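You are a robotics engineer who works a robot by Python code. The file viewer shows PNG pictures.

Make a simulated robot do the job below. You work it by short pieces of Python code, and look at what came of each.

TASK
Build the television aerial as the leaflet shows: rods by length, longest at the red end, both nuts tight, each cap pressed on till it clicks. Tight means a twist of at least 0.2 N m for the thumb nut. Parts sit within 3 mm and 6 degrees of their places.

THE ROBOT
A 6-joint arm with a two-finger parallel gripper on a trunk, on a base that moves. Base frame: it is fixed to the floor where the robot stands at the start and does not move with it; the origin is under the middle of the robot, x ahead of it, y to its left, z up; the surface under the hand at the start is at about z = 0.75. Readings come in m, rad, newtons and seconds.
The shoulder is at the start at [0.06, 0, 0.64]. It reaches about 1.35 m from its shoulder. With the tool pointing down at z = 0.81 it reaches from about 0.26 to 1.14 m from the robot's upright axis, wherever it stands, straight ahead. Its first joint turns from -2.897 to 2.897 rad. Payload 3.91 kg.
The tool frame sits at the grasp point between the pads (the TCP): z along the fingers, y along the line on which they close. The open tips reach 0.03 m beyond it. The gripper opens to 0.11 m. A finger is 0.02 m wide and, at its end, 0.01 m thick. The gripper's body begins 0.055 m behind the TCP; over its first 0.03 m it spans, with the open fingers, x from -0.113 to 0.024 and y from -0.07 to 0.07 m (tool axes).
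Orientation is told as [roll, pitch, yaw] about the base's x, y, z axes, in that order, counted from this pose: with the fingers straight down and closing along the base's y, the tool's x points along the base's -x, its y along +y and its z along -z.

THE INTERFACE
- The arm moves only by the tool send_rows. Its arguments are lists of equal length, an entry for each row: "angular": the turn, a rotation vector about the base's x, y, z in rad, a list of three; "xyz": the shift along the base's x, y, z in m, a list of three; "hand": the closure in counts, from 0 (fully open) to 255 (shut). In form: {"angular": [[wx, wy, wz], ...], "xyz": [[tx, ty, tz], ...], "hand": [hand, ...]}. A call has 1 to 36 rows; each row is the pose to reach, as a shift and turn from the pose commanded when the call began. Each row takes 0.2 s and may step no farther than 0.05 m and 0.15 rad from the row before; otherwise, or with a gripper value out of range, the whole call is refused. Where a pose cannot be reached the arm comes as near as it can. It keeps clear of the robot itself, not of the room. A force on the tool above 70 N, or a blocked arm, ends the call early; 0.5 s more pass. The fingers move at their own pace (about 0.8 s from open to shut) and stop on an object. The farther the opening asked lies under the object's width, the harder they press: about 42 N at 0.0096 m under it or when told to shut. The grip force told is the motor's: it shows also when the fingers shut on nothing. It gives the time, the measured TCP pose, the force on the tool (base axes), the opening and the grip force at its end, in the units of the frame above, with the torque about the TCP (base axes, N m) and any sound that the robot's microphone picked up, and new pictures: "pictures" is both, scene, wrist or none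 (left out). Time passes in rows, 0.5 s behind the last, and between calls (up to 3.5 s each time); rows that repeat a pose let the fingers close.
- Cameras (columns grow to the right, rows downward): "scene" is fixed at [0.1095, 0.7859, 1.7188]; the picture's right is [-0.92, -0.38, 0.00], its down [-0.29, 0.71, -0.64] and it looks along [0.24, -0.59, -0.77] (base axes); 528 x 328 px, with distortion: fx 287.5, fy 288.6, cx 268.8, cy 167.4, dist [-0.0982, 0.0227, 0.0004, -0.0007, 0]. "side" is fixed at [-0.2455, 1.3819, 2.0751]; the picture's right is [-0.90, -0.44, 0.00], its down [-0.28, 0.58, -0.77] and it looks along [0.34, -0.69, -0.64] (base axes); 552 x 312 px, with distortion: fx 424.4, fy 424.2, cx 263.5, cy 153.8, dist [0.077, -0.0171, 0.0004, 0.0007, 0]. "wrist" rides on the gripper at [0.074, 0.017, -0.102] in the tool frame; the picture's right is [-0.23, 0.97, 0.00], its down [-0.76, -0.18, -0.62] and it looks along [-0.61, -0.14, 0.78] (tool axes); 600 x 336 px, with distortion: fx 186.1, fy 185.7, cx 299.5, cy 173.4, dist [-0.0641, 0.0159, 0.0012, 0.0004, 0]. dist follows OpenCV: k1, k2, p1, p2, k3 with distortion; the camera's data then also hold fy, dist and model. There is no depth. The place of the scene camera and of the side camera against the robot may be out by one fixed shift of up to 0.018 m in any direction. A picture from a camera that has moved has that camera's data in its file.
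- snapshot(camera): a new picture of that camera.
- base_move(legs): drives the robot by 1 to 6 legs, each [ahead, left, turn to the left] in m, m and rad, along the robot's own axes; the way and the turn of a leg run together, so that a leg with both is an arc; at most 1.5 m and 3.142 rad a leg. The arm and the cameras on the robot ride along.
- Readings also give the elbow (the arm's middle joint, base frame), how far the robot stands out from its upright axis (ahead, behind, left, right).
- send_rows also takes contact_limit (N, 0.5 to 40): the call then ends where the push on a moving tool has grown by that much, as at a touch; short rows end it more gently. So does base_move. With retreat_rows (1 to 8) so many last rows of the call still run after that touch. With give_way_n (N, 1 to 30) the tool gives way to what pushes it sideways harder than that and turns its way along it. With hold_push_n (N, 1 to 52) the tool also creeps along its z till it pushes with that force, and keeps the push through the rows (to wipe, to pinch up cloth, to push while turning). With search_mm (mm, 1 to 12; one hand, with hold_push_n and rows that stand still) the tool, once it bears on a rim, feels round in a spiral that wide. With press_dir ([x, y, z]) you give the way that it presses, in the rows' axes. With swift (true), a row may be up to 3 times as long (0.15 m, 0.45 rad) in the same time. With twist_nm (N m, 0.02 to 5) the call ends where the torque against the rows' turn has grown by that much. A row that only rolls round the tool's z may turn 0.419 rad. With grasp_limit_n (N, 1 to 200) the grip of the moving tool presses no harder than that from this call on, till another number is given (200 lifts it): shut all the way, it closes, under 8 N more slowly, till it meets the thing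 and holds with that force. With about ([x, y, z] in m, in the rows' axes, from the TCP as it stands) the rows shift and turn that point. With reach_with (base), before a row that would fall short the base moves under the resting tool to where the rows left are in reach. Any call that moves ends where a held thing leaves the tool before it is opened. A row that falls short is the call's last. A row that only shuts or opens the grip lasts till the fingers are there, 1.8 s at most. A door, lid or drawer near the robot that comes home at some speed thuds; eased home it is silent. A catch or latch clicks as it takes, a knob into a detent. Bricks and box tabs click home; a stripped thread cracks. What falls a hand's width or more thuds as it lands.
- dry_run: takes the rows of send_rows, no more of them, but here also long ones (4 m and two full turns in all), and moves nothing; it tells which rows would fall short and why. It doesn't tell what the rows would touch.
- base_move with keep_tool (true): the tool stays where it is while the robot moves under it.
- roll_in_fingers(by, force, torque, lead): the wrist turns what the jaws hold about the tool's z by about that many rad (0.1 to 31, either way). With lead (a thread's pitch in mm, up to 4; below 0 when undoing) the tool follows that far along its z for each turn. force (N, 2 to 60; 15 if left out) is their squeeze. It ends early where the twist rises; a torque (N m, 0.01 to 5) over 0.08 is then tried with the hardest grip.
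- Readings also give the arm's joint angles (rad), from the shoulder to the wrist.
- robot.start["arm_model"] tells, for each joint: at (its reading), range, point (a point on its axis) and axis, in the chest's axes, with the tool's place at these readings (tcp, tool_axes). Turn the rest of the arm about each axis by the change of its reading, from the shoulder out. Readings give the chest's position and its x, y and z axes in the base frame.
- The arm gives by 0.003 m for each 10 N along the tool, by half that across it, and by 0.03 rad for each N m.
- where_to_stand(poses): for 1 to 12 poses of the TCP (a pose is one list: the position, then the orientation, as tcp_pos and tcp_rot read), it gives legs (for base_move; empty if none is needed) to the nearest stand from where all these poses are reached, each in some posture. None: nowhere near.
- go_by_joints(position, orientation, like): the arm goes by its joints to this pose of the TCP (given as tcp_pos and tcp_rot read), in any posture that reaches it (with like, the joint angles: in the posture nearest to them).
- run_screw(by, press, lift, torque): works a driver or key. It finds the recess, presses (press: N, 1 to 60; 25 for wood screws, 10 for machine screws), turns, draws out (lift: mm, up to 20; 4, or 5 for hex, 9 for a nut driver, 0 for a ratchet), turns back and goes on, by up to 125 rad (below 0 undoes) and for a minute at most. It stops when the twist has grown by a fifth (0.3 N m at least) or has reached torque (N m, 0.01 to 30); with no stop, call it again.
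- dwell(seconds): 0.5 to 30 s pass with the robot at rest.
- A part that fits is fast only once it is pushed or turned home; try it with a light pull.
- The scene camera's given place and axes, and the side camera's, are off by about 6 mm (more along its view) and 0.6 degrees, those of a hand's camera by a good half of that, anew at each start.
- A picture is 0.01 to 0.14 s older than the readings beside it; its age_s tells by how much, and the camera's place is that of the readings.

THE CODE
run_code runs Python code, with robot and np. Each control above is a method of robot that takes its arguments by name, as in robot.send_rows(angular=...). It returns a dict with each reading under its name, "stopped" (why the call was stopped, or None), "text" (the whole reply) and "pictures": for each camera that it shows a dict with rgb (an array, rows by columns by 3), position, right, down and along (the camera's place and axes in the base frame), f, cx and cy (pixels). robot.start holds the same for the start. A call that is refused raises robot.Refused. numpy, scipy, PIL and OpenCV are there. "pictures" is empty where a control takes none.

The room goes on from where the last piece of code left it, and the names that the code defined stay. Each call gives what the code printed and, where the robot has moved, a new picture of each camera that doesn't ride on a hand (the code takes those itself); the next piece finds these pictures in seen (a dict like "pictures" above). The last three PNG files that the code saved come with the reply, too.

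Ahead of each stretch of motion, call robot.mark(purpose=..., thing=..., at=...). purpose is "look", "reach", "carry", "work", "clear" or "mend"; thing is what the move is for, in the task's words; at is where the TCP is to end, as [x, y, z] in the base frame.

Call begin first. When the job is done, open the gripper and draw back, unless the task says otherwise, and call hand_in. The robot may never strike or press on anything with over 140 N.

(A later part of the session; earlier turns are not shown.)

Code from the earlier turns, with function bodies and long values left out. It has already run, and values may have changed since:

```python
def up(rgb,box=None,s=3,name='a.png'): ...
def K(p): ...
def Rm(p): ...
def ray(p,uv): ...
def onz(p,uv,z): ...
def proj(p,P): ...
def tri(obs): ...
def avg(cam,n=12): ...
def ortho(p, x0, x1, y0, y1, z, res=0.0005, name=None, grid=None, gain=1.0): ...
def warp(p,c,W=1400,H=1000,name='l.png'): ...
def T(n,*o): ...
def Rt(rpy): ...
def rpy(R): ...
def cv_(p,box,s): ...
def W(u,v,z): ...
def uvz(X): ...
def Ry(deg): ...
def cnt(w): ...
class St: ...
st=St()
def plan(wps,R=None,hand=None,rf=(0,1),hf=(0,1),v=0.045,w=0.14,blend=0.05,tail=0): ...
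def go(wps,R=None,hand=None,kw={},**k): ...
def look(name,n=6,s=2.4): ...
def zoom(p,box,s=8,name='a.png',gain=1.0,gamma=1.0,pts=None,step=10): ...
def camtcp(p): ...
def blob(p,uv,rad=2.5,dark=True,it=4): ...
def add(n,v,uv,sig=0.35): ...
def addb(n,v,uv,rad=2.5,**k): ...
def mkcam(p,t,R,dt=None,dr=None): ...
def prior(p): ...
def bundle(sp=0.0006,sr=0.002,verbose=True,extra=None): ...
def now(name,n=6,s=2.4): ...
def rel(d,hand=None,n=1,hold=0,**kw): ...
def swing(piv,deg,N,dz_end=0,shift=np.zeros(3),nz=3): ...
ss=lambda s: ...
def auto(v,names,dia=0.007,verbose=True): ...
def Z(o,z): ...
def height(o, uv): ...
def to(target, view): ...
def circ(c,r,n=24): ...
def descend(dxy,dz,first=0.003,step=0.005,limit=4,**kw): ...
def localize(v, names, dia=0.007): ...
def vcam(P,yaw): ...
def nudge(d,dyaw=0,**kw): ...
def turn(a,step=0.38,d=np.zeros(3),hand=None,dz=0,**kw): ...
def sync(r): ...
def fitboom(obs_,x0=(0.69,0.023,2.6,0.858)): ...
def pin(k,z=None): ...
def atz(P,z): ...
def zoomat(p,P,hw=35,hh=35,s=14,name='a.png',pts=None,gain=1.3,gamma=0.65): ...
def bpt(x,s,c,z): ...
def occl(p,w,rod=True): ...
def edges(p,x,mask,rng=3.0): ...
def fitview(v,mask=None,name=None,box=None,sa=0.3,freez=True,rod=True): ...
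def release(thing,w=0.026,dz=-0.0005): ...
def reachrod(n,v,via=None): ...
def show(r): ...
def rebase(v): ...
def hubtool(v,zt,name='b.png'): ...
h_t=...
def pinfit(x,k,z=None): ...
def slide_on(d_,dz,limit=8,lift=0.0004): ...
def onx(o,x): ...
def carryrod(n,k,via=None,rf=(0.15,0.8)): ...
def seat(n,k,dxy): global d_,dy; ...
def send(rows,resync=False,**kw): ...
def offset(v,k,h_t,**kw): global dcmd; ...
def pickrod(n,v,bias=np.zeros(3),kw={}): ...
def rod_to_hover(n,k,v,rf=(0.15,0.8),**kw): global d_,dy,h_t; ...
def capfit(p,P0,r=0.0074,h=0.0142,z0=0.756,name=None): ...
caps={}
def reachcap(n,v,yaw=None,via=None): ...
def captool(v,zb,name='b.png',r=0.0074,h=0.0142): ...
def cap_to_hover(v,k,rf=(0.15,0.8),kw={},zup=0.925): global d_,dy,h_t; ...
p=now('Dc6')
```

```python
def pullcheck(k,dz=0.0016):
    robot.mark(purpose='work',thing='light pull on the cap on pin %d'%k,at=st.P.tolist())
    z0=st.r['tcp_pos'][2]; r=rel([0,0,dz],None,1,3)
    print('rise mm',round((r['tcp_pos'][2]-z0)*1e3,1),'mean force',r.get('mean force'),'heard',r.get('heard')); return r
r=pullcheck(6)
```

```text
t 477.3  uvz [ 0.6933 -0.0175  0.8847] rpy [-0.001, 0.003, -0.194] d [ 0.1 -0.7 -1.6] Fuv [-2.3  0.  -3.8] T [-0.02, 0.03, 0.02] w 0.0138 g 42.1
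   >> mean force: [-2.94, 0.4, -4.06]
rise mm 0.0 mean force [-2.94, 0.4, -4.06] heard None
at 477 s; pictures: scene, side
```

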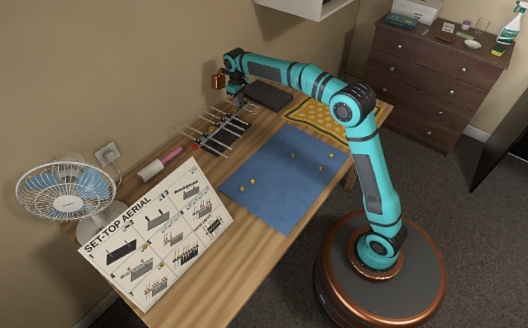

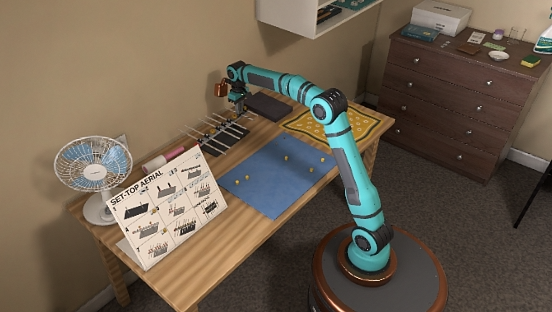

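```python
release('cap on pin 6',dz=-0.001)
p=reachcap('cap3','Pc5')
assert np.linalg.norm((p['cap']-caps['cap3'])[:2])<0.005
cap_to_hover('Pc5',5)
```

```text
t 478.1  uvz [ 0.6934 -0.0166  0.8869] rpy [-0.001, 0.003, -0.194] d [0.2 0.1 1.6] Fuv [ 0.6 -0.2  0.2] T [-0.01, 0.02, 0.03] w 0.0258 g 0.1
t 481.2  uvz [0.3571 0.0264 0.8247] rpy [-0.001, 0.003, -0.194] d [2.3 0.9 1.7] Fuv [-0.5 -0.1  0.5] T [-0.01, 0.04, 0.03] w 0.0258 g 0.1
Pc5 settled uvz [0.3562 0.027  0.8257] rpy [-0.0007  0.002  -0.1929] -cmd mm [1.4 1.6 2.7] rot mrad [-0.3  2.1  4.3]
cap [0.3554 0.0238] area ratio 0.98
t 482.5  uvz [0.356  0.0248 0.7906] rpy [-0.001, 0.003, -0.194] d [1.7 1.5 3.8] Fuv [-0.4  0.5  0.3] T [0.01, 0.03, -0.05] w 0.0258 g 0.0
t 483.2  uvz [0.3555 0.0248 0.7904] rpy [-0.001, 0.004, -0.194] d [1.2 1.6 3.6] Fuv [0.5 0.3 0.1] T [0.0, -0.01, 0.02] w 0.0136 g 42.5
   >> mean force: [0.39, 0.15, -0.06]
Gc5 settled uvz [0.3563 0.0227 0.7899] rpy [-0.0009  0.0034 -0.1951] -cmd mm [ 2.1 -0.5  3.1] rot mrad [-0.3  3.6  2.2]
cap in hand x mm -0.1 1.2 zb 0.0342
t 486.4  uvz [0.6907 0.0625 0.905 ] rpy [-0.001, 0.001, -0.194] d [-0.7  0.8  2. ] Fuv [-0.2 -0.3 -0.1] T [0.02, -0.01, -0.01] w 0.0136 g 41.6
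Hc5 settled uvz [0.6921 0.0625 0.905 ] rpy [-0.0002 -0.0001 -0.1938] -cmd mm [0.7 0.7 2. ] rot mrad [-0.2 -0.1  3.4]
cap in hand x mm 0.8 1.2 zb 0.0342
Hc5 fit [ 0.6943  0.0223  2.7431 -0.0004] {'near': (96, 0.1), 'far': (33, -0.04), 'nut0': (33, -0.32), 'nut1': (41, 0.11)} rms 0.2
  to go: u,v,z mm [  0.5   0.8 -11.7] yaw mrad -2.6 | command to go [-0.3  0.8]
t 487.1  uvz [0.691  0.0621 0.8984] rpy [-0.001, 0.001, -0.192] d [-0.4 -0.4  3.6] Fuv [-0.5 -0.   0. ] T [-0.01, 0.0, 0.02] w 0.0136 g 41.8
Hc5_2 settled uvz [0.6911 0.0625 0.8973] rpy [-0.002   0.0001 -0.1938] -cmd mm [-0.3 -0.1  2.5] rot mrad [-1.9  0.5  3.5]
Hc5_2 fit [ 0.6928  0.0219  2.7726 -0.0002] {'near': (95, 0.16), 'far': (42, -0.71), 'nut0': (33, -0.2), 'nut1': (43, 0.14)} rms 0.25
  to go: u,v,z mm [-0.   0.4 -3.8] yaw mrad -2.2 | command to go [-0.4  0.1]
at 487 s; pictures: scene, side, b.png, w.png, a.png
```

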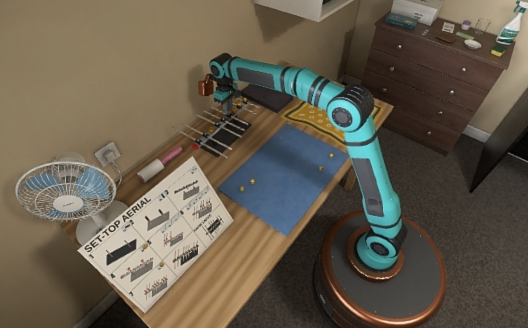

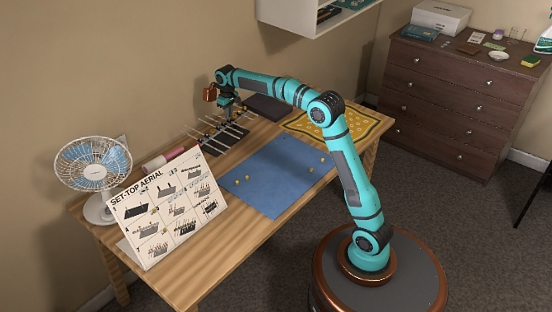

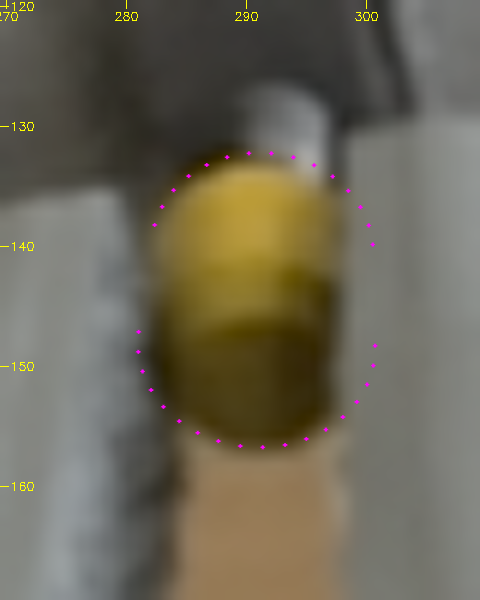

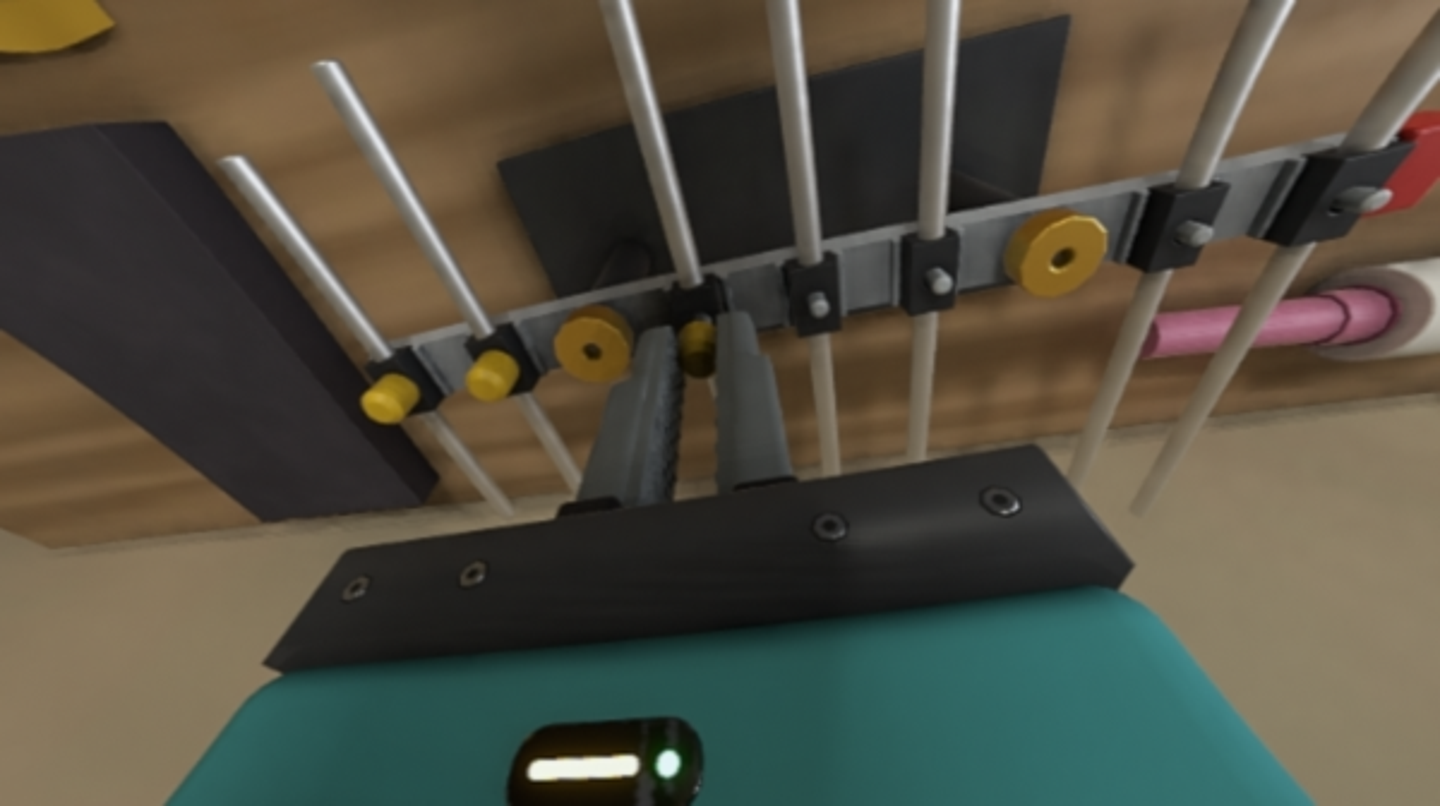

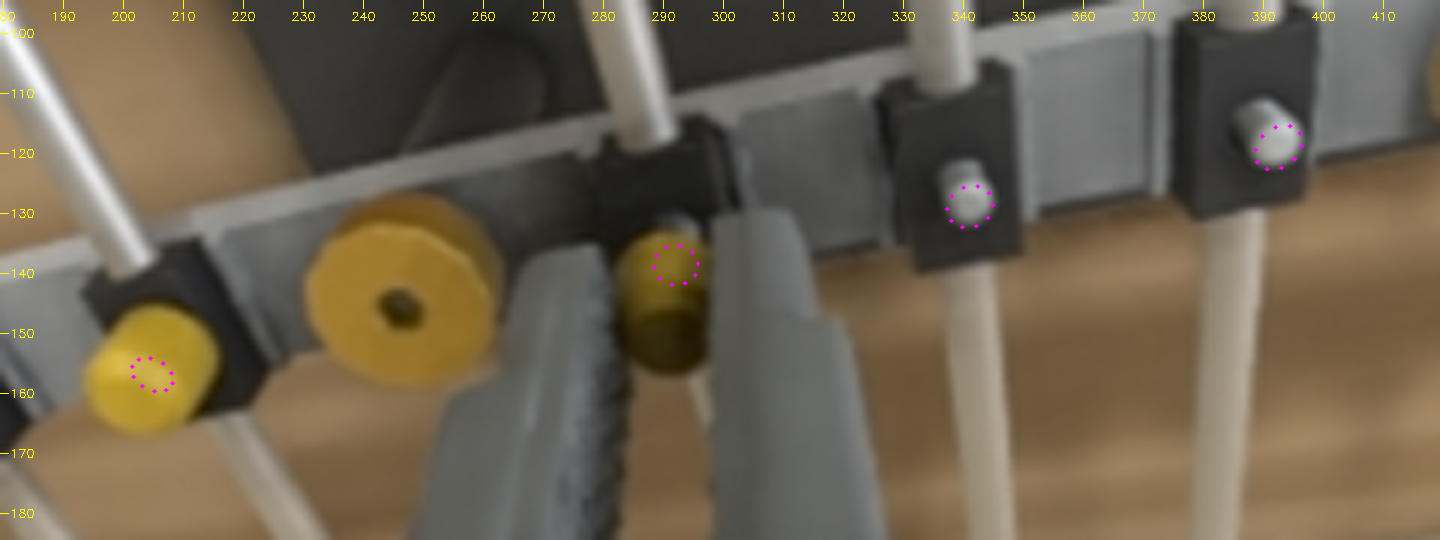

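```python
descend(W(0.0,0.0003,0),0.017,first=0.003,step=0.002,limit=6)
p=now('Dc5'); d_,dy=offset('Dc5',5,h_t,rod=False)
zoom(p,(220,95,380,185),8,'a.png',1.2,0.8)
```

```text
t 489.1 STOP uvz [0.691 0.064 0.891] rpy [-0.001, 0.004, -0.194] d [-0.4  1.1 13.2] Fuv [-3.8  0.3 -1.2] T [0.03, 0.11, 0.01] w 0.0136 g 42.0
   >> stopped in row 8: the force on the tool changed by as much as was asked; the commanded pose now lies on the row's line, as far along as the 
Dc5 settled uvz [0.6917 0.0632 0.8893] rpy [ 0.0001  0.0047 -0.1932] -cmd mm [ 0.3  0.4 -1.7] rot mrad [1.  4.6 4. ]
Dc5 fit [ 0.693   0.0221  2.7635 -0.0007] {'near': (93, 0.16), 'far': (42, -0.14), 'nut0': (33, -0.15), 'nut1': (44, 0.1)} rms 0.2
  to go: u,v,z mm [-0.3 -0.2  3.7] yaw mrad -2.9 | command to go [-0.3 -0.3]
at 489 s; pictures: scene, side, w.png, a.png
```

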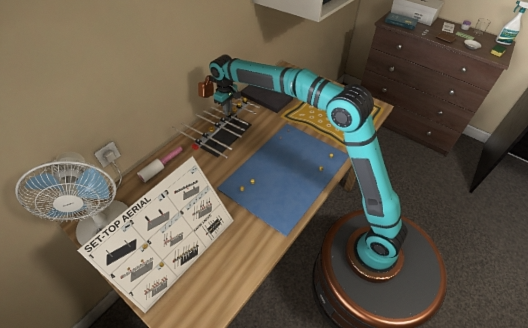

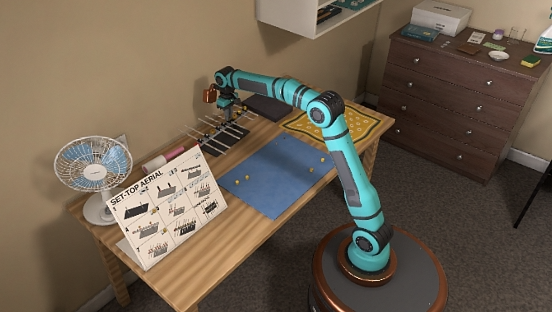

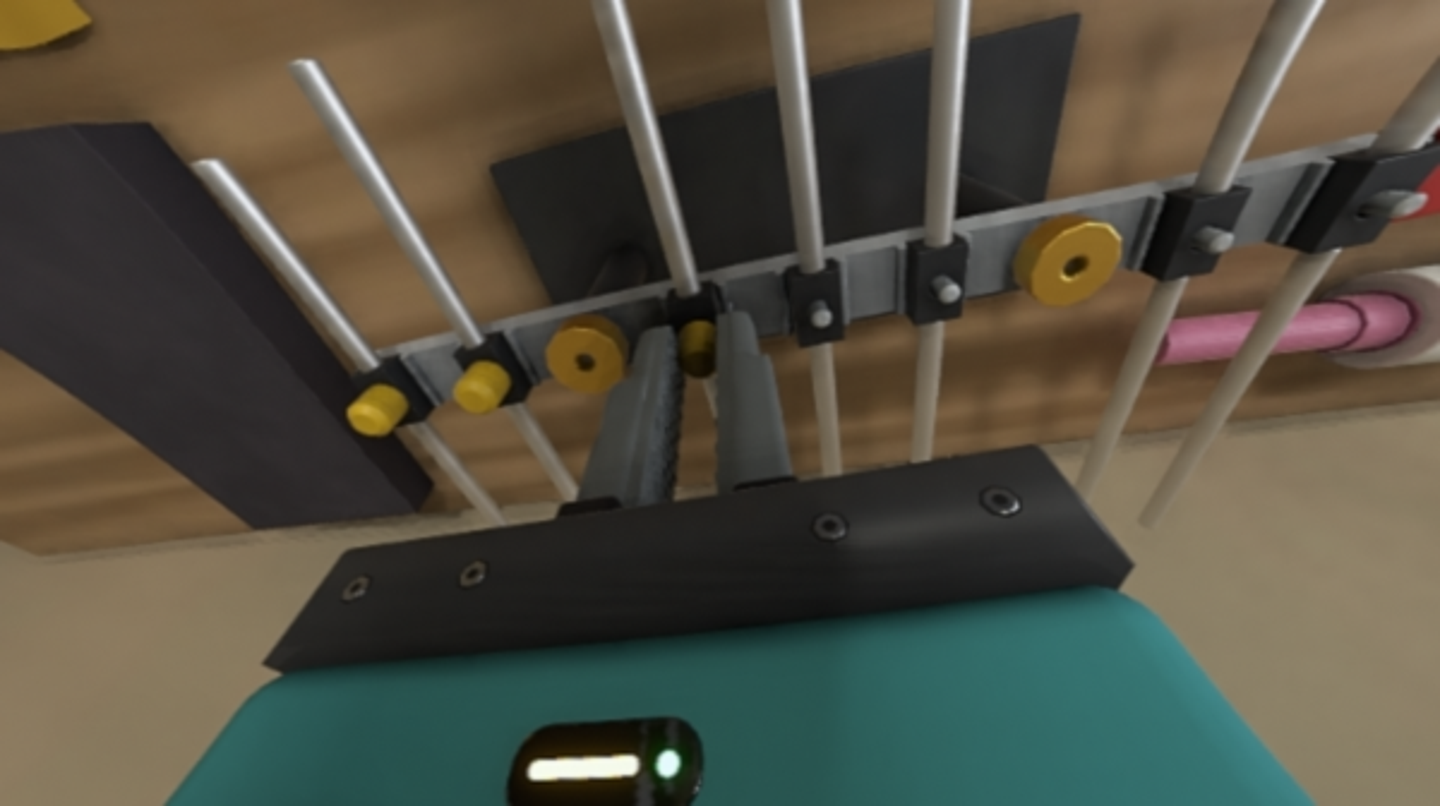

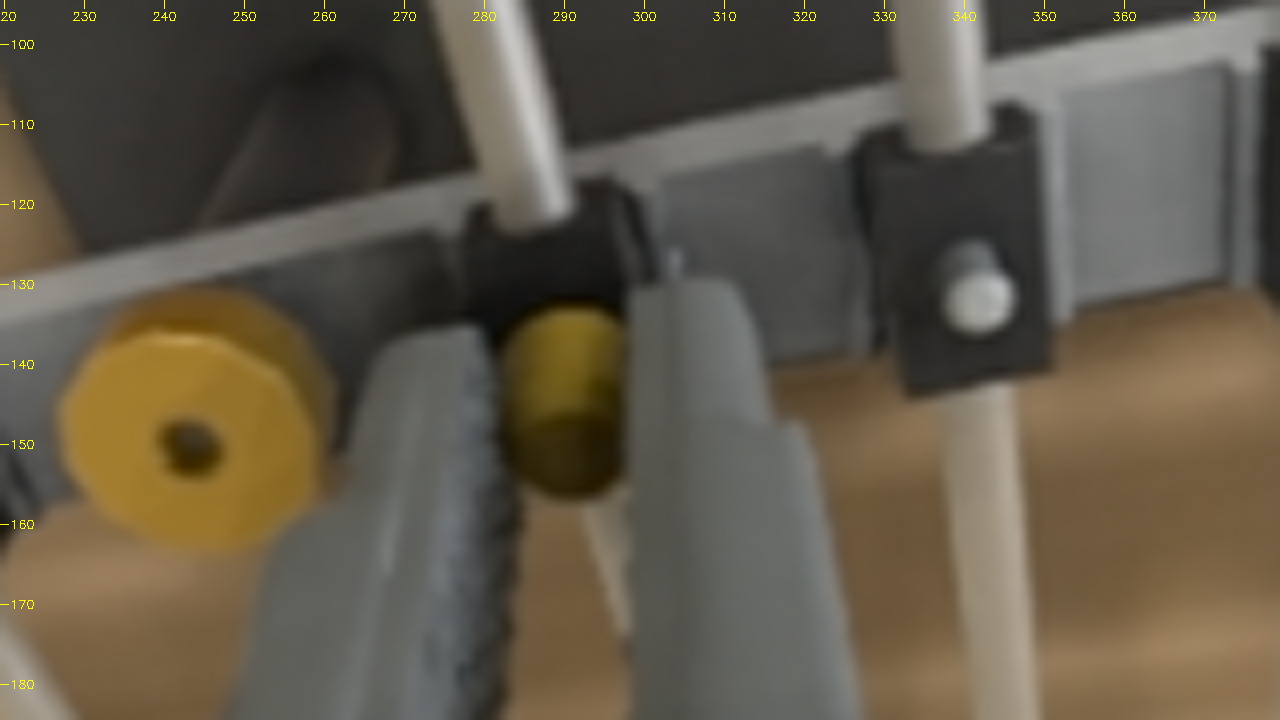

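```python
def presscap(k,dxy=(0,0),dz=0.014,limit=14):
    robot.mark(purpose='work',thing='press the cap on pin %d till it clicks'%k,at=pin(k,0.8848).tolist())
    r=descend(W(dxy[0],dxy[1],0),dz,first=0.003,step=0.002,limit=limit)
    p=now('Sc%d'%k); offset('Sc%d'%k,k,h_t,rod=False); zoom(p,(220,95,380,185),8,'a.png',1.2,0.8); return r
r=presscap(5,(-0.0004,0))
```

```text
t 491.3 STOP uvz [0.6917 0.0632 0.8862] rpy [0.003, 0.006, -0.191] d [0.6 0.3 9.2] Fuv [-5.9  0.6  2.1] T [0.15, 0.12, 0.02] w 0.0136 g 41.9
   >> heard: snap
   >> stopped in row 8: the force on the tool changed by as much as was asked; the commanded pose now lies on the row's line, as far along as the 
Sc5 settled uvz [0.6908 0.0629 0.8854] rpy [ 0.0027  0.0051 -0.1925] -cmd mm [-0.2  0.  -0.8] rot mrad [3.6 4.5 4.7]
Sc5 fit [ 0.6929  0.022   2.8206 -0.0009] {'near': (93, 0.24), 'far': (41, -0.13), 'nut0': (33, -0.21), 'nut1': (45, 0.21)} rms 0.29
  to go: u,v,z mm [0.5 0.  7.3] yaw mrad -2.6 | command to go [ 0.2 -0.4]
at 491 s; pictures: scene, side, w.png, a.png
```

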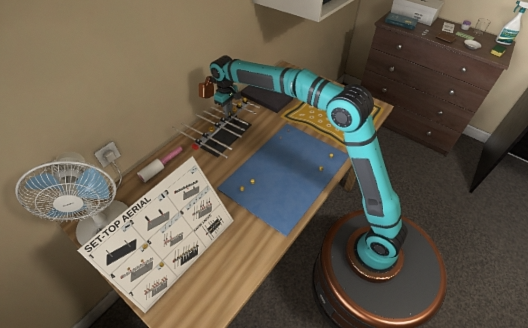

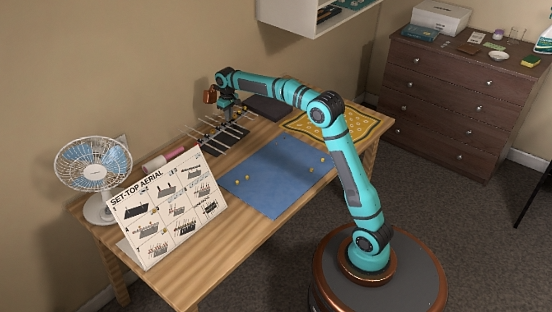

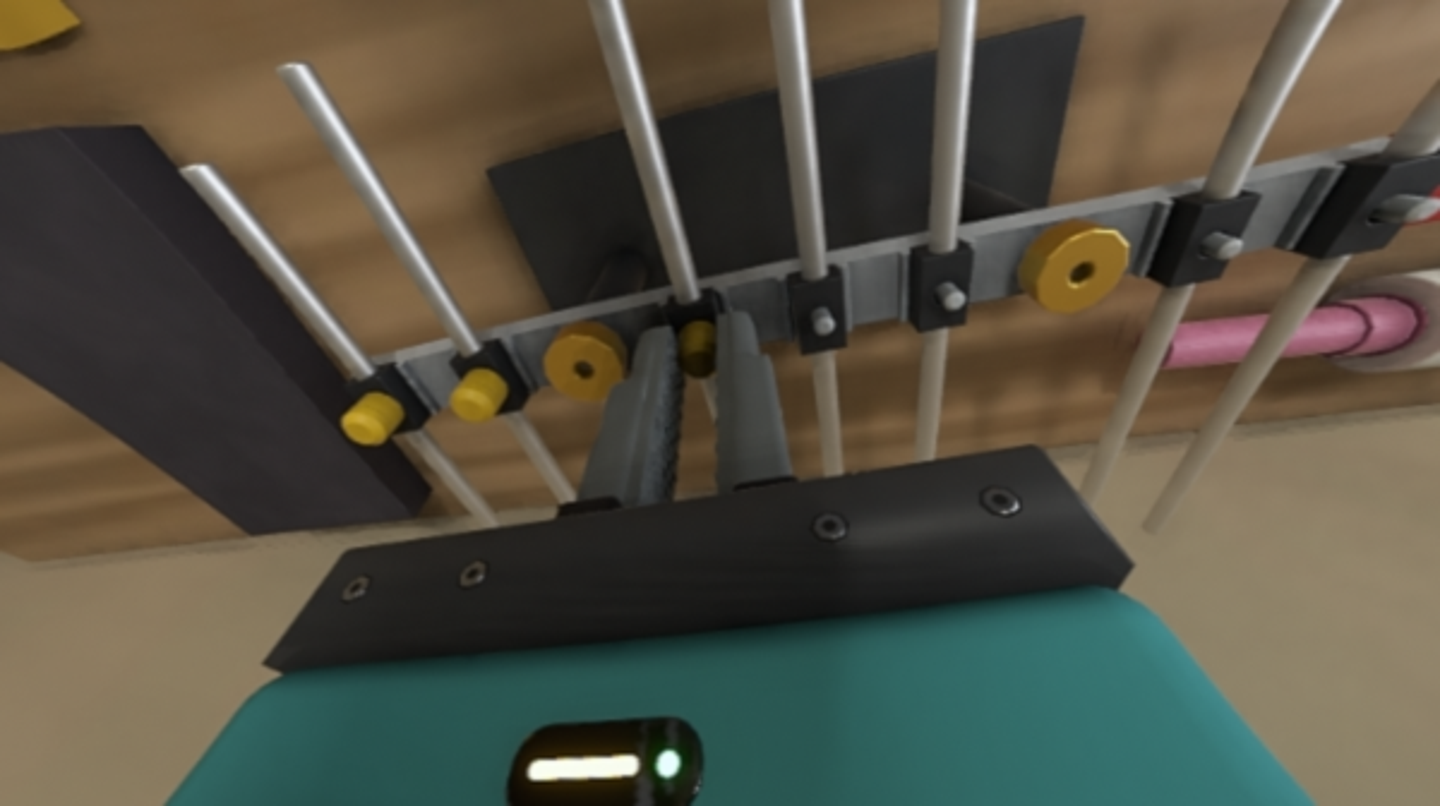

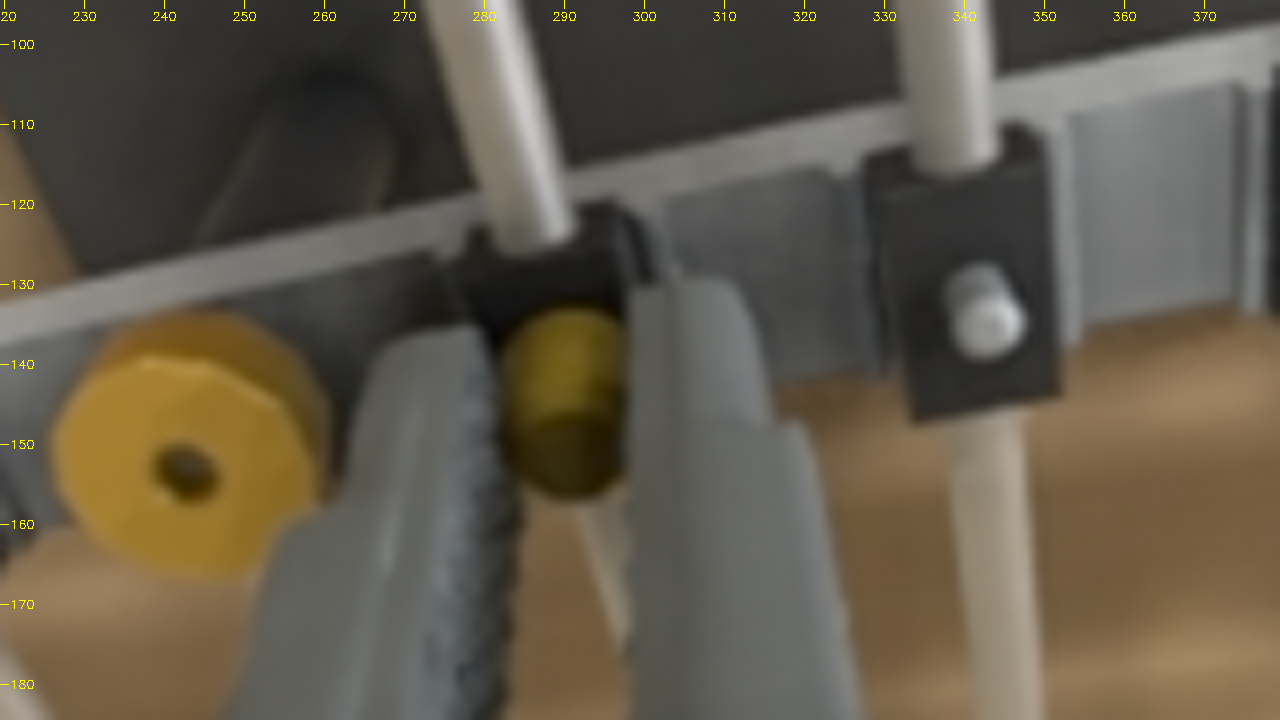

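```python
def pull_and_go(k):
    f0=st.r['contact_force'][2]; z0=st.r['tcp_pos'][2]
    dz=float(np.clip((f0+3.0)/2200,0.0008,0.003)); r=pullcheck(k,dz)
    assert r['tcp_pos'][2]-z0<0.0007 and not r.get('heard') and r['mean force'][2]<-1.0
    st.P[2]=r['tcp_pos'][2]-r['mean force'][2]/2200
    release('cap on pin %d'%k,dz=-0.001)
pull_and_go(5)
p=reachcap('cap4','Pc4')
assert np.linalg.norm((p['cap']-caps['cap4'])[:2])<0.005
cap_to_hover('Pc4',4)
```

```text
t 492.2  uvz [0.6917 0.0632 0.8862] rpy [0.003, 0.006, -0.191] d [ 0.6  0.3 -2.3] Fuv [-5.2  1.5 -3. ] T [0.18, 0.14, -0.03] w 0.0136 g 41.9
   >> mean force: [-5.76, 3.2, -2.22]
rise mm 0.0 mean force [-5.76, 3.2, -2.22] heard None
t 493.1  uvz [0.6927 0.0627 0.8876] rpy [-0.001, 0.005, -0.191] d [ 1.7 -0.1  1.4] Fuv [ 0.   0.  -0.8] T [-0.02, 0.0, 0.01] w 0.0259 g 0.1
t 497.1  uvz [ 0.2156 -0.076   0.8237] rpy [0.0, 0.0, -0.19] d [0.8 0.5 0.7] Fuv [-0.  -0.7  0.8] T [-0.01, -0.01, 0.04] w 0.0259 g 0.0
Pc4 settled uvz [ 0.2156 -0.0747  0.8238] rpy [-0.0007 -0.0017 -0.1935] -cmd mm [0.8 1.8 0.8] rot mrad [-1.  -1.5  3.7]
cap [ 0.2159 -0.0775] area ratio 0.98
t 498.3  uvz [ 0.2177 -0.0784  0.7886] rpy [0.0, 0.0, -0.19] d [ 2.7  0.1 -0.1] Fuv [-0.4 -0.5 -0.1] T [-0.02, -0.01, 0.02] w 0.0259 g 0.0
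t 499.1  uvz [ 0.2173 -0.0789  0.7885] rpy [0.0, 0.002, -0.19] d [ 2.3 -0.4 -0.2] Fuv [-1.1  0.3 -0.4] T [-0.03, 0.01, 0.02] w 0.0135 g 41.8
   >> mean force: [0.03, -0.15, 0.11]
Gc4 settled uvz [ 0.2157 -0.0789  0.7874] rpy [-0.0009  0.0015 -0.1921] -cmd mm [ 0.7 -0.4 -1.3] rot mrad [-0.5  1.6  5.1]
cap in hand x mm 0.2 0.9 zb 0.0319
t 503.2  uvz [0.6909 0.0998 0.9044] rpy [0.0, 0.002, -0.19] d [ 1.4 -1.9  1.4] Fuv [-0.   0.5 -0.2] T [0.03, -0.05, 0.02] w 0.0135 g 42.1
Hc4 settled uvz [0.6915 0.1005 0.9027] rpy [-0.0005  0.0009 -0.1923] -cmd mm [ 2.1 -1.2 -0.3] rot mrad [-0.3  1.   4.9]
cap in hand x mm 2.0 1.8 zb 0.0319
Hc4 fit [ 0.6925  0.0223  2.8072 -0.0012] {'near': (97, 0.13), 'far': (24, 0.43), 'nut0': (46, 0.1), 'nut1': (46, 0.28)} rms 0.25
  to go: u,v,z mm [ -2.8   2.8 -12.4] yaw mrad -3.0 | command to go [-0.3  0.8]
t 504.0  uvz [0.6904 0.1029 0.894 ] rpy [0.0, 0.002, -0.19] d [ 2.5 -0.6 -0.1] Fuv [-0.3  0.  -0.3] T [0.01, -0.02, -0.01] w 0.0135 g 42.3
Hc4_2 settled uvz [0.6897 0.1024 0.8948] rpy [-0.0008  0.0003 -0.1928] -cmd mm [ 1.8 -1.1  0.8] rot mrad [-0.7  0.5  4.4]
Hc4_2 fit [0.6929 0.0219 2.7561 0.0004] {'near': (93, 0.17), 'far': (36, -0.32), 'nut0': (42, 0.0), 'nut1': (44, 0.19)} rms 0.27
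  to go: u,v,z mm [-0.5  0.4 -3.1] yaw mrad -3.4 | command to go [ 1.2 -1. ]
at 504 s; pictures: scene, side, b.png, w.png, a.png
```

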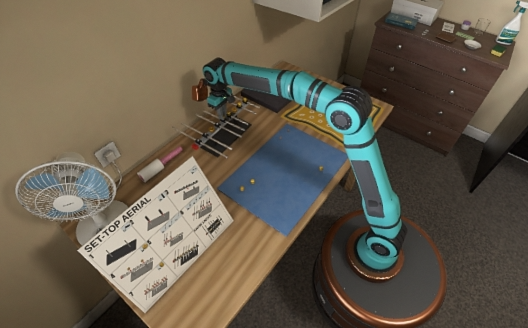

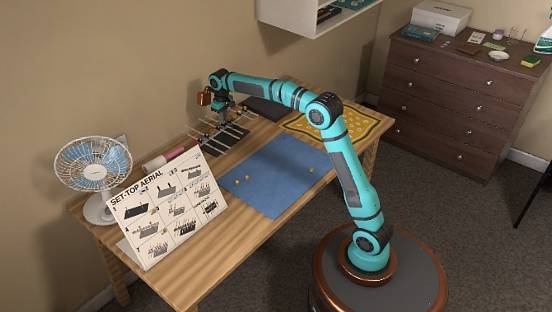

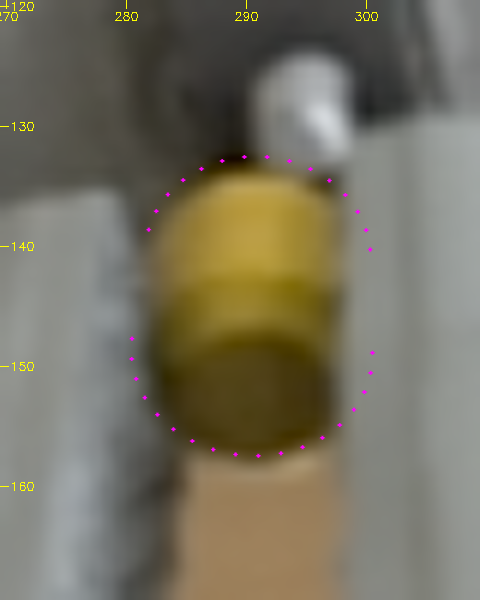

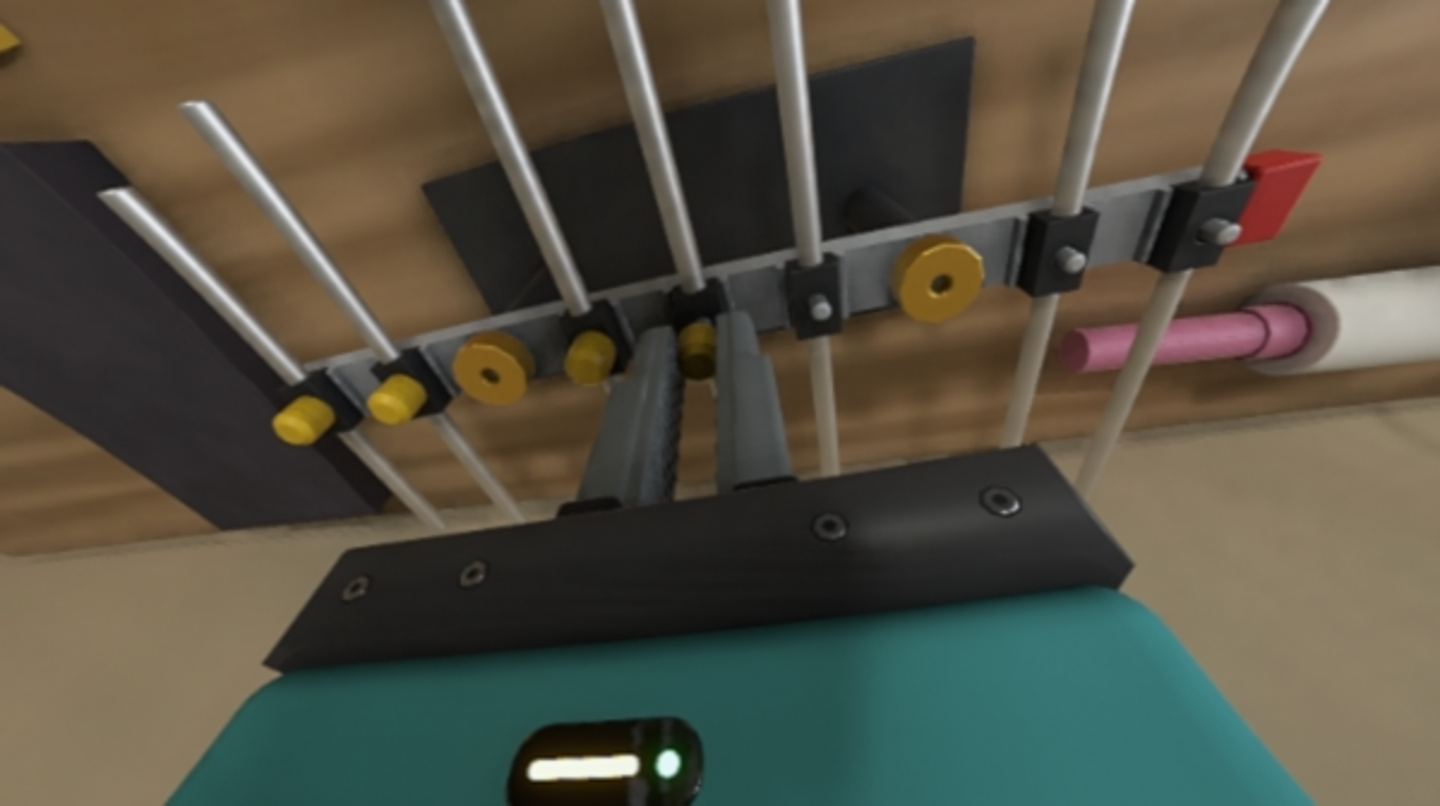

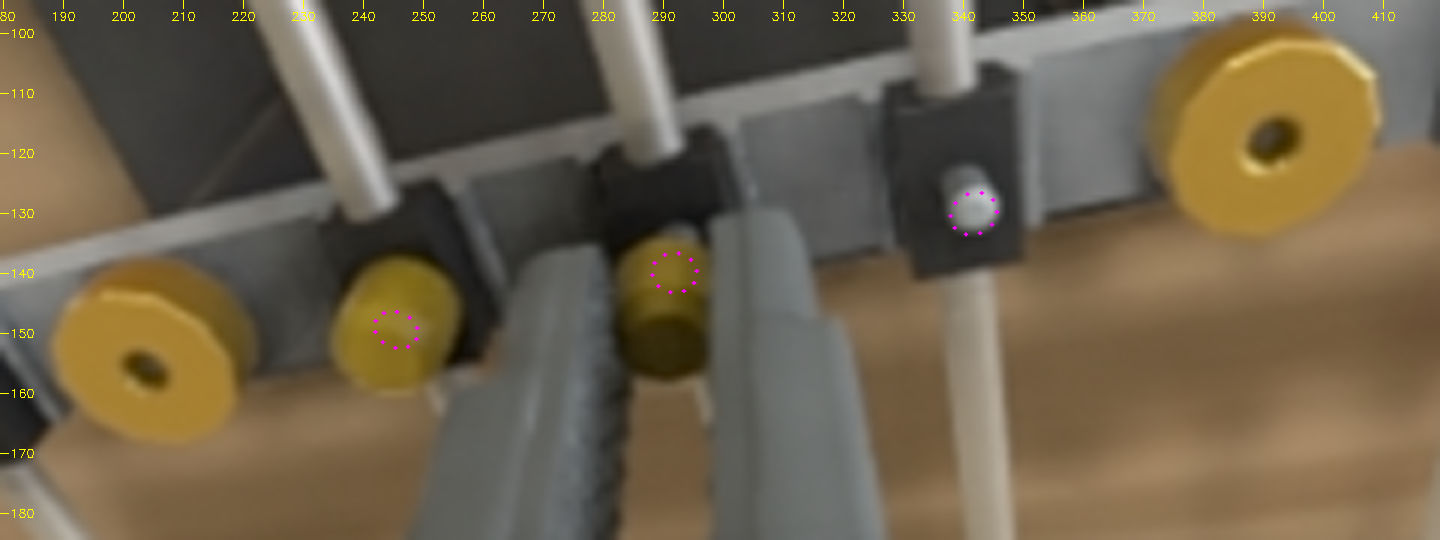

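```python
descend(W(-0.0003,0.0002,0),0.018,first=0.003,step=0.002,limit=9)
p=now('Dc4'); d_,dy=offset('Dc4',4,h_t,rod=False)
zoom(p,(220,95,380,185),8,'a.png',1.2,0.8)
```

```text
t 506.3 STOP uvz [0.6888 0.1023 0.8849] rpy [0.0, 0.002, -0.191] d [ 1.2 -1.4  8.8] Fuv [-1.  -1.8  1.2] T [-0.02, 0.02, 0.03] w 0.0135 g 42.1
   >> heard: snap
   >> stopped in row 9: the force on the tool changed by as much as was asked; the commanded pose now lies on the row's line, as far along as the 
Dc4 settled uvz [0.6883 0.1027 0.8837] rpy [-0.0004 -0.0005 -0.1937] -cmd mm [ 0.7 -1.1 -1.2] rot mrad [-0.5 -0.4  3.6]
Dc4 fit [ 0.6921  0.0215  2.6769 -0.0008] {'near': (94, 0.32), 'far': (36, 0.1), 'nut0': (46, 0.01), 'nut1': (45, 0.29)} rms 0.36
  to go: u,v,z mm [ 0.2 -0.2  6.9] yaw mrad -4.0 | command to go [ 1.5 -1.2]
at 506 s; pictures: scene, side, w.png, a.png
```

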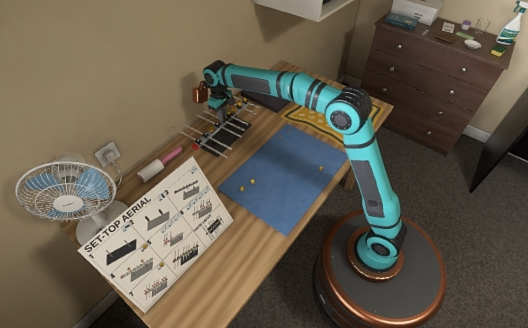

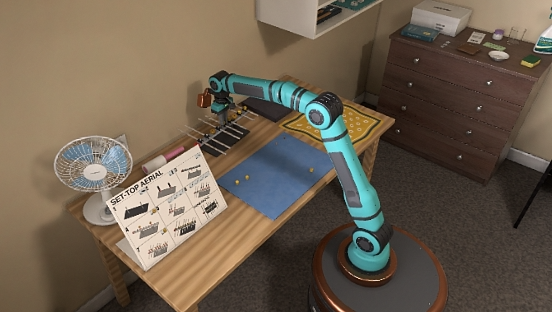

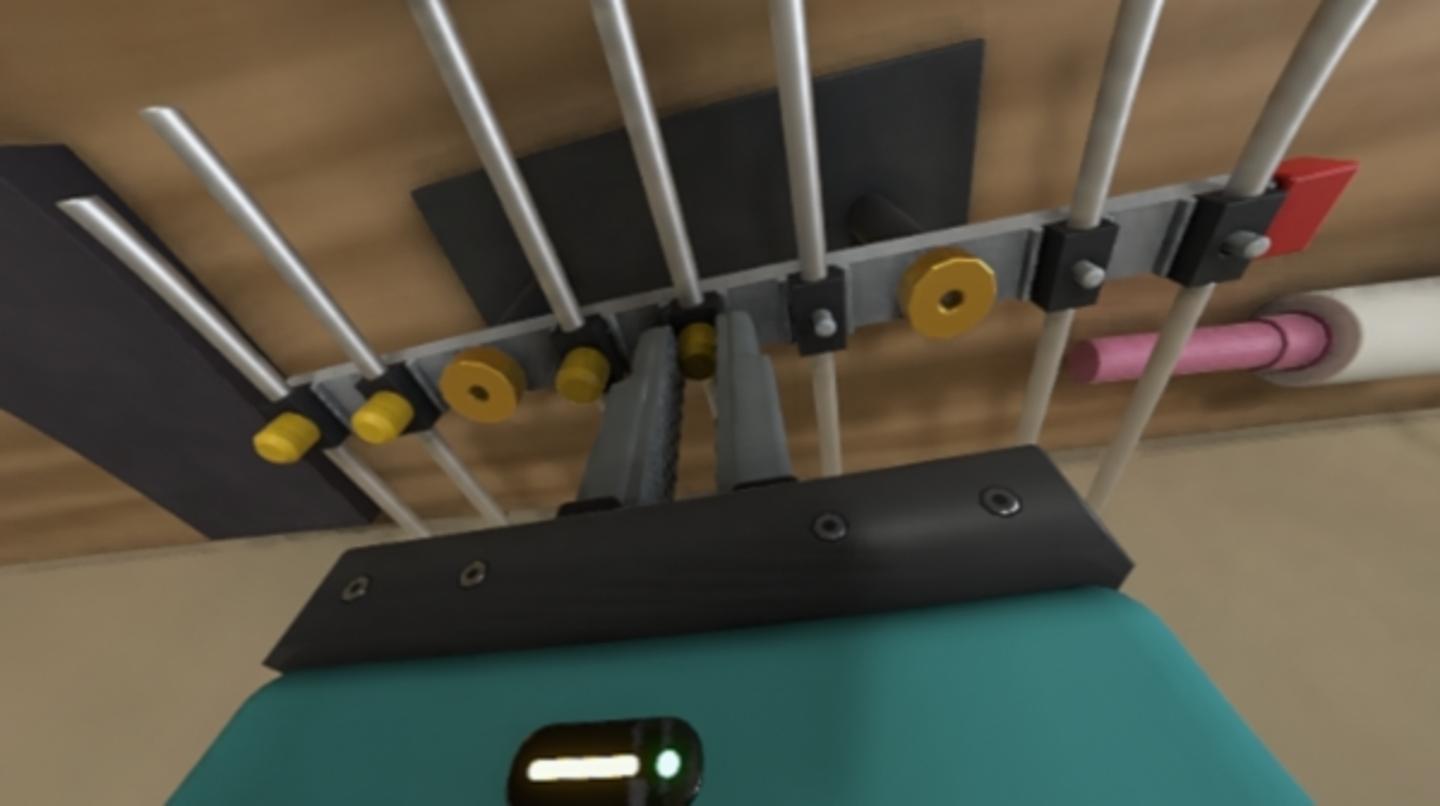

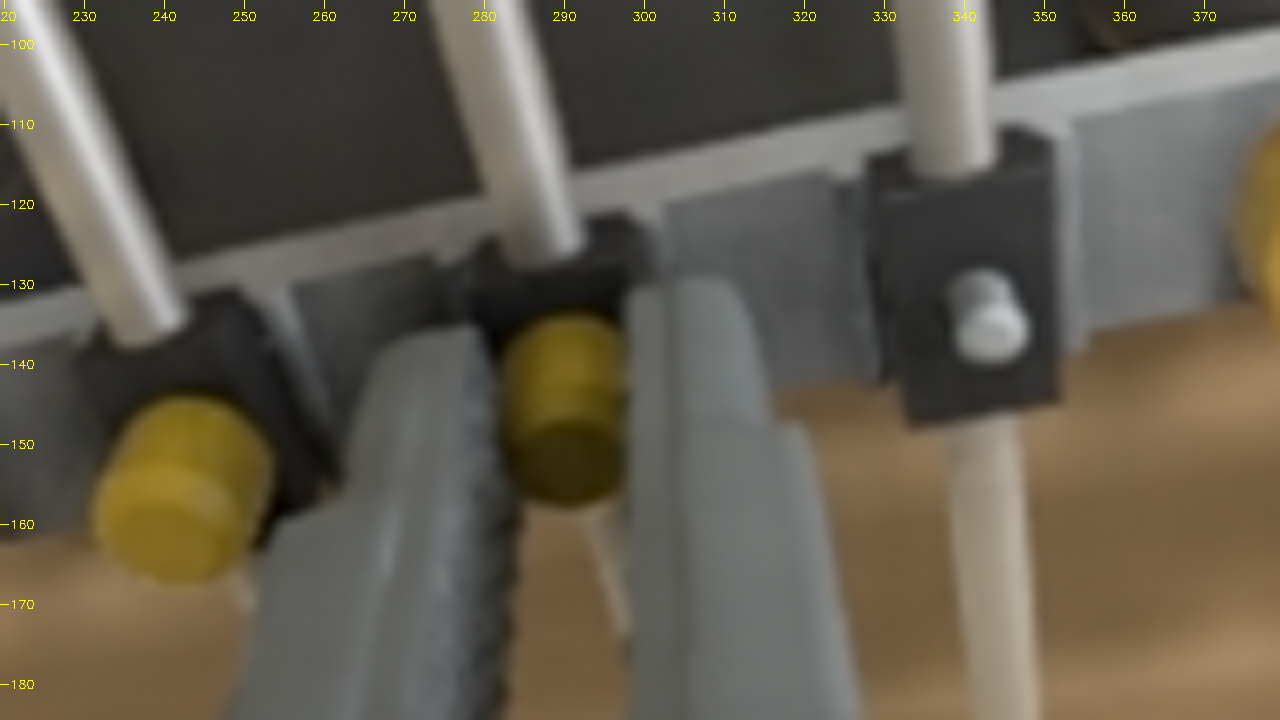

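```python
pull_and_go(4)
p=reachcap('cap5','Pc3')
assert np.linalg.norm((p['cap']-caps['cap5'])[:2])<0.005
cap_to_hover('Pc3',3)
```

```text
t 507.2  uvz [0.6887 0.1023 0.8849] rpy [-0.002, 0.0, -0.19] d [ 1.1 -1.5 -1.9] Fuv [ 3.8 -1.5 -5. ] T [-0.08, -0.09, 0.03] w 0.0135 g 42.0
   >> mean force: [2.76, -2.86, -3.97]
rise mm 0.0 mean force [2.76, -2.86, -3.97] heard None
t 508.1  uvz [0.6888 0.1022 0.8858] rpy [0.0, 0.0, -0.19] d [ 1.2 -1.5  0.1] Fuv [ 0.6 -0.   1.1] T [-0.05, 0.01, -0.05] w 0.0252 g 0.0
t 511.7  uvz [0.2142 0.0164 0.826 ] rpy [0.0, 0.0, -0.191] d [0.7 0.6 3. ] Fuv [-0.1 -0.2  0.2] T [-0.02, 0.0, 0.01] w 0.0252 g 0.0
Pc3 settled uvz [0.2138 0.0171 0.8255] rpy [-0.0022 -0.0008 -0.1945] -cmd mm [0.3 1.2 2.5] rot mrad [-2.3 -0.4  2.7]
cap [0.2145 0.0143] area ratio 0.97
t 512.9  uvz [0.2143 0.0146 0.788 ] rpy [0.0, 0.0, -0.19] d [0.3 0.7 1. ] Fuv [-0.1  0.1 -0.1] T [-0.02, 0.0, 0.01] w 0.0252 g 0.1
t 513.6  uvz [0.2145 0.0149 0.788 ] rpy [-0.002, 0.002, -0.19] d [0.4 1.  1. ] Fuv [ 0.9 -0.3 -0.8] T [-0.04, 0.0, 0.02] w 0.0138 g 42.1
   >> mean force: [0.25, 0.01, -0.31]
Gc3 settled uvz [0.2157 0.0156 0.7875] rpy [-0.0018 -0.0001 -0.1926] -cmd mm [1.7 1.7 0.5] rot mrad [-1.8  0.3  4.6]
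cap in hand x mm -0.6 1.0 zb 0.0317
t 517.6  uvz [0.6871 0.1417 0.9037] rpy [0.0, 0.002, -0.19] d [-0.1  0.1  0.7] Fuv [-0.6 -0.5 -0.3] T [0.0, -0.02, 0.0] w 0.0138 g 41.8
Hc3 settled uvz [0.687  0.1417 0.9033] rpy [-0.002  -0.0012 -0.1919] -cmd mm [-0.2 -0.   0.3] rot mrad [-2.2 -0.8  5.3]
cap in hand x mm 0.3 1.0 zb 0.0317
Hc3 fit [0.6926 0.0219 2.7823 0.    ] {'near': (95, 0.14), 'far': (31, -0.14), 'nut0': (46, 0.04), 'nut1': (45, 0.29)} rms 0.32
  to go: u,v,z mm [ -0.4   1.1 -12. ] yaw mrad -3.9 | command to go [-0.4  0.8]
t 518.3  uvz [0.6877 0.1423 0.8943] rpy [0.0, 0.002, -0.19] d [ 0.9 -0.4 -0.2] Fuv [ 0.  -0.1  0. ] T [0.0, 0.0, -0.04] w 0.0138 g 42.4
Hc3_2 settled uvz [0.6858 0.1433 0.8947] rpy [-0.0017 -0.0012 -0.192 ] -cmd mm [-1.   0.7  0.2] rot mrad [-1.9 -0.9  5.2]
Hc3_2 fit [ 0.6915  0.0221  2.7761 -0.0001] {'near': (96, 0.21), 'far': (32, 0.06), 'nut0': (46, -0.18), 'nut1': (44, 0.23)} rms 0.32
  to go: u,v,z mm [-0.3 -0.3 -3.5] yaw mrad -3.9 | command to go [ 0.  -0.1]
at 518 s; pictures: scene, side, b.png, w.png, a.png
```

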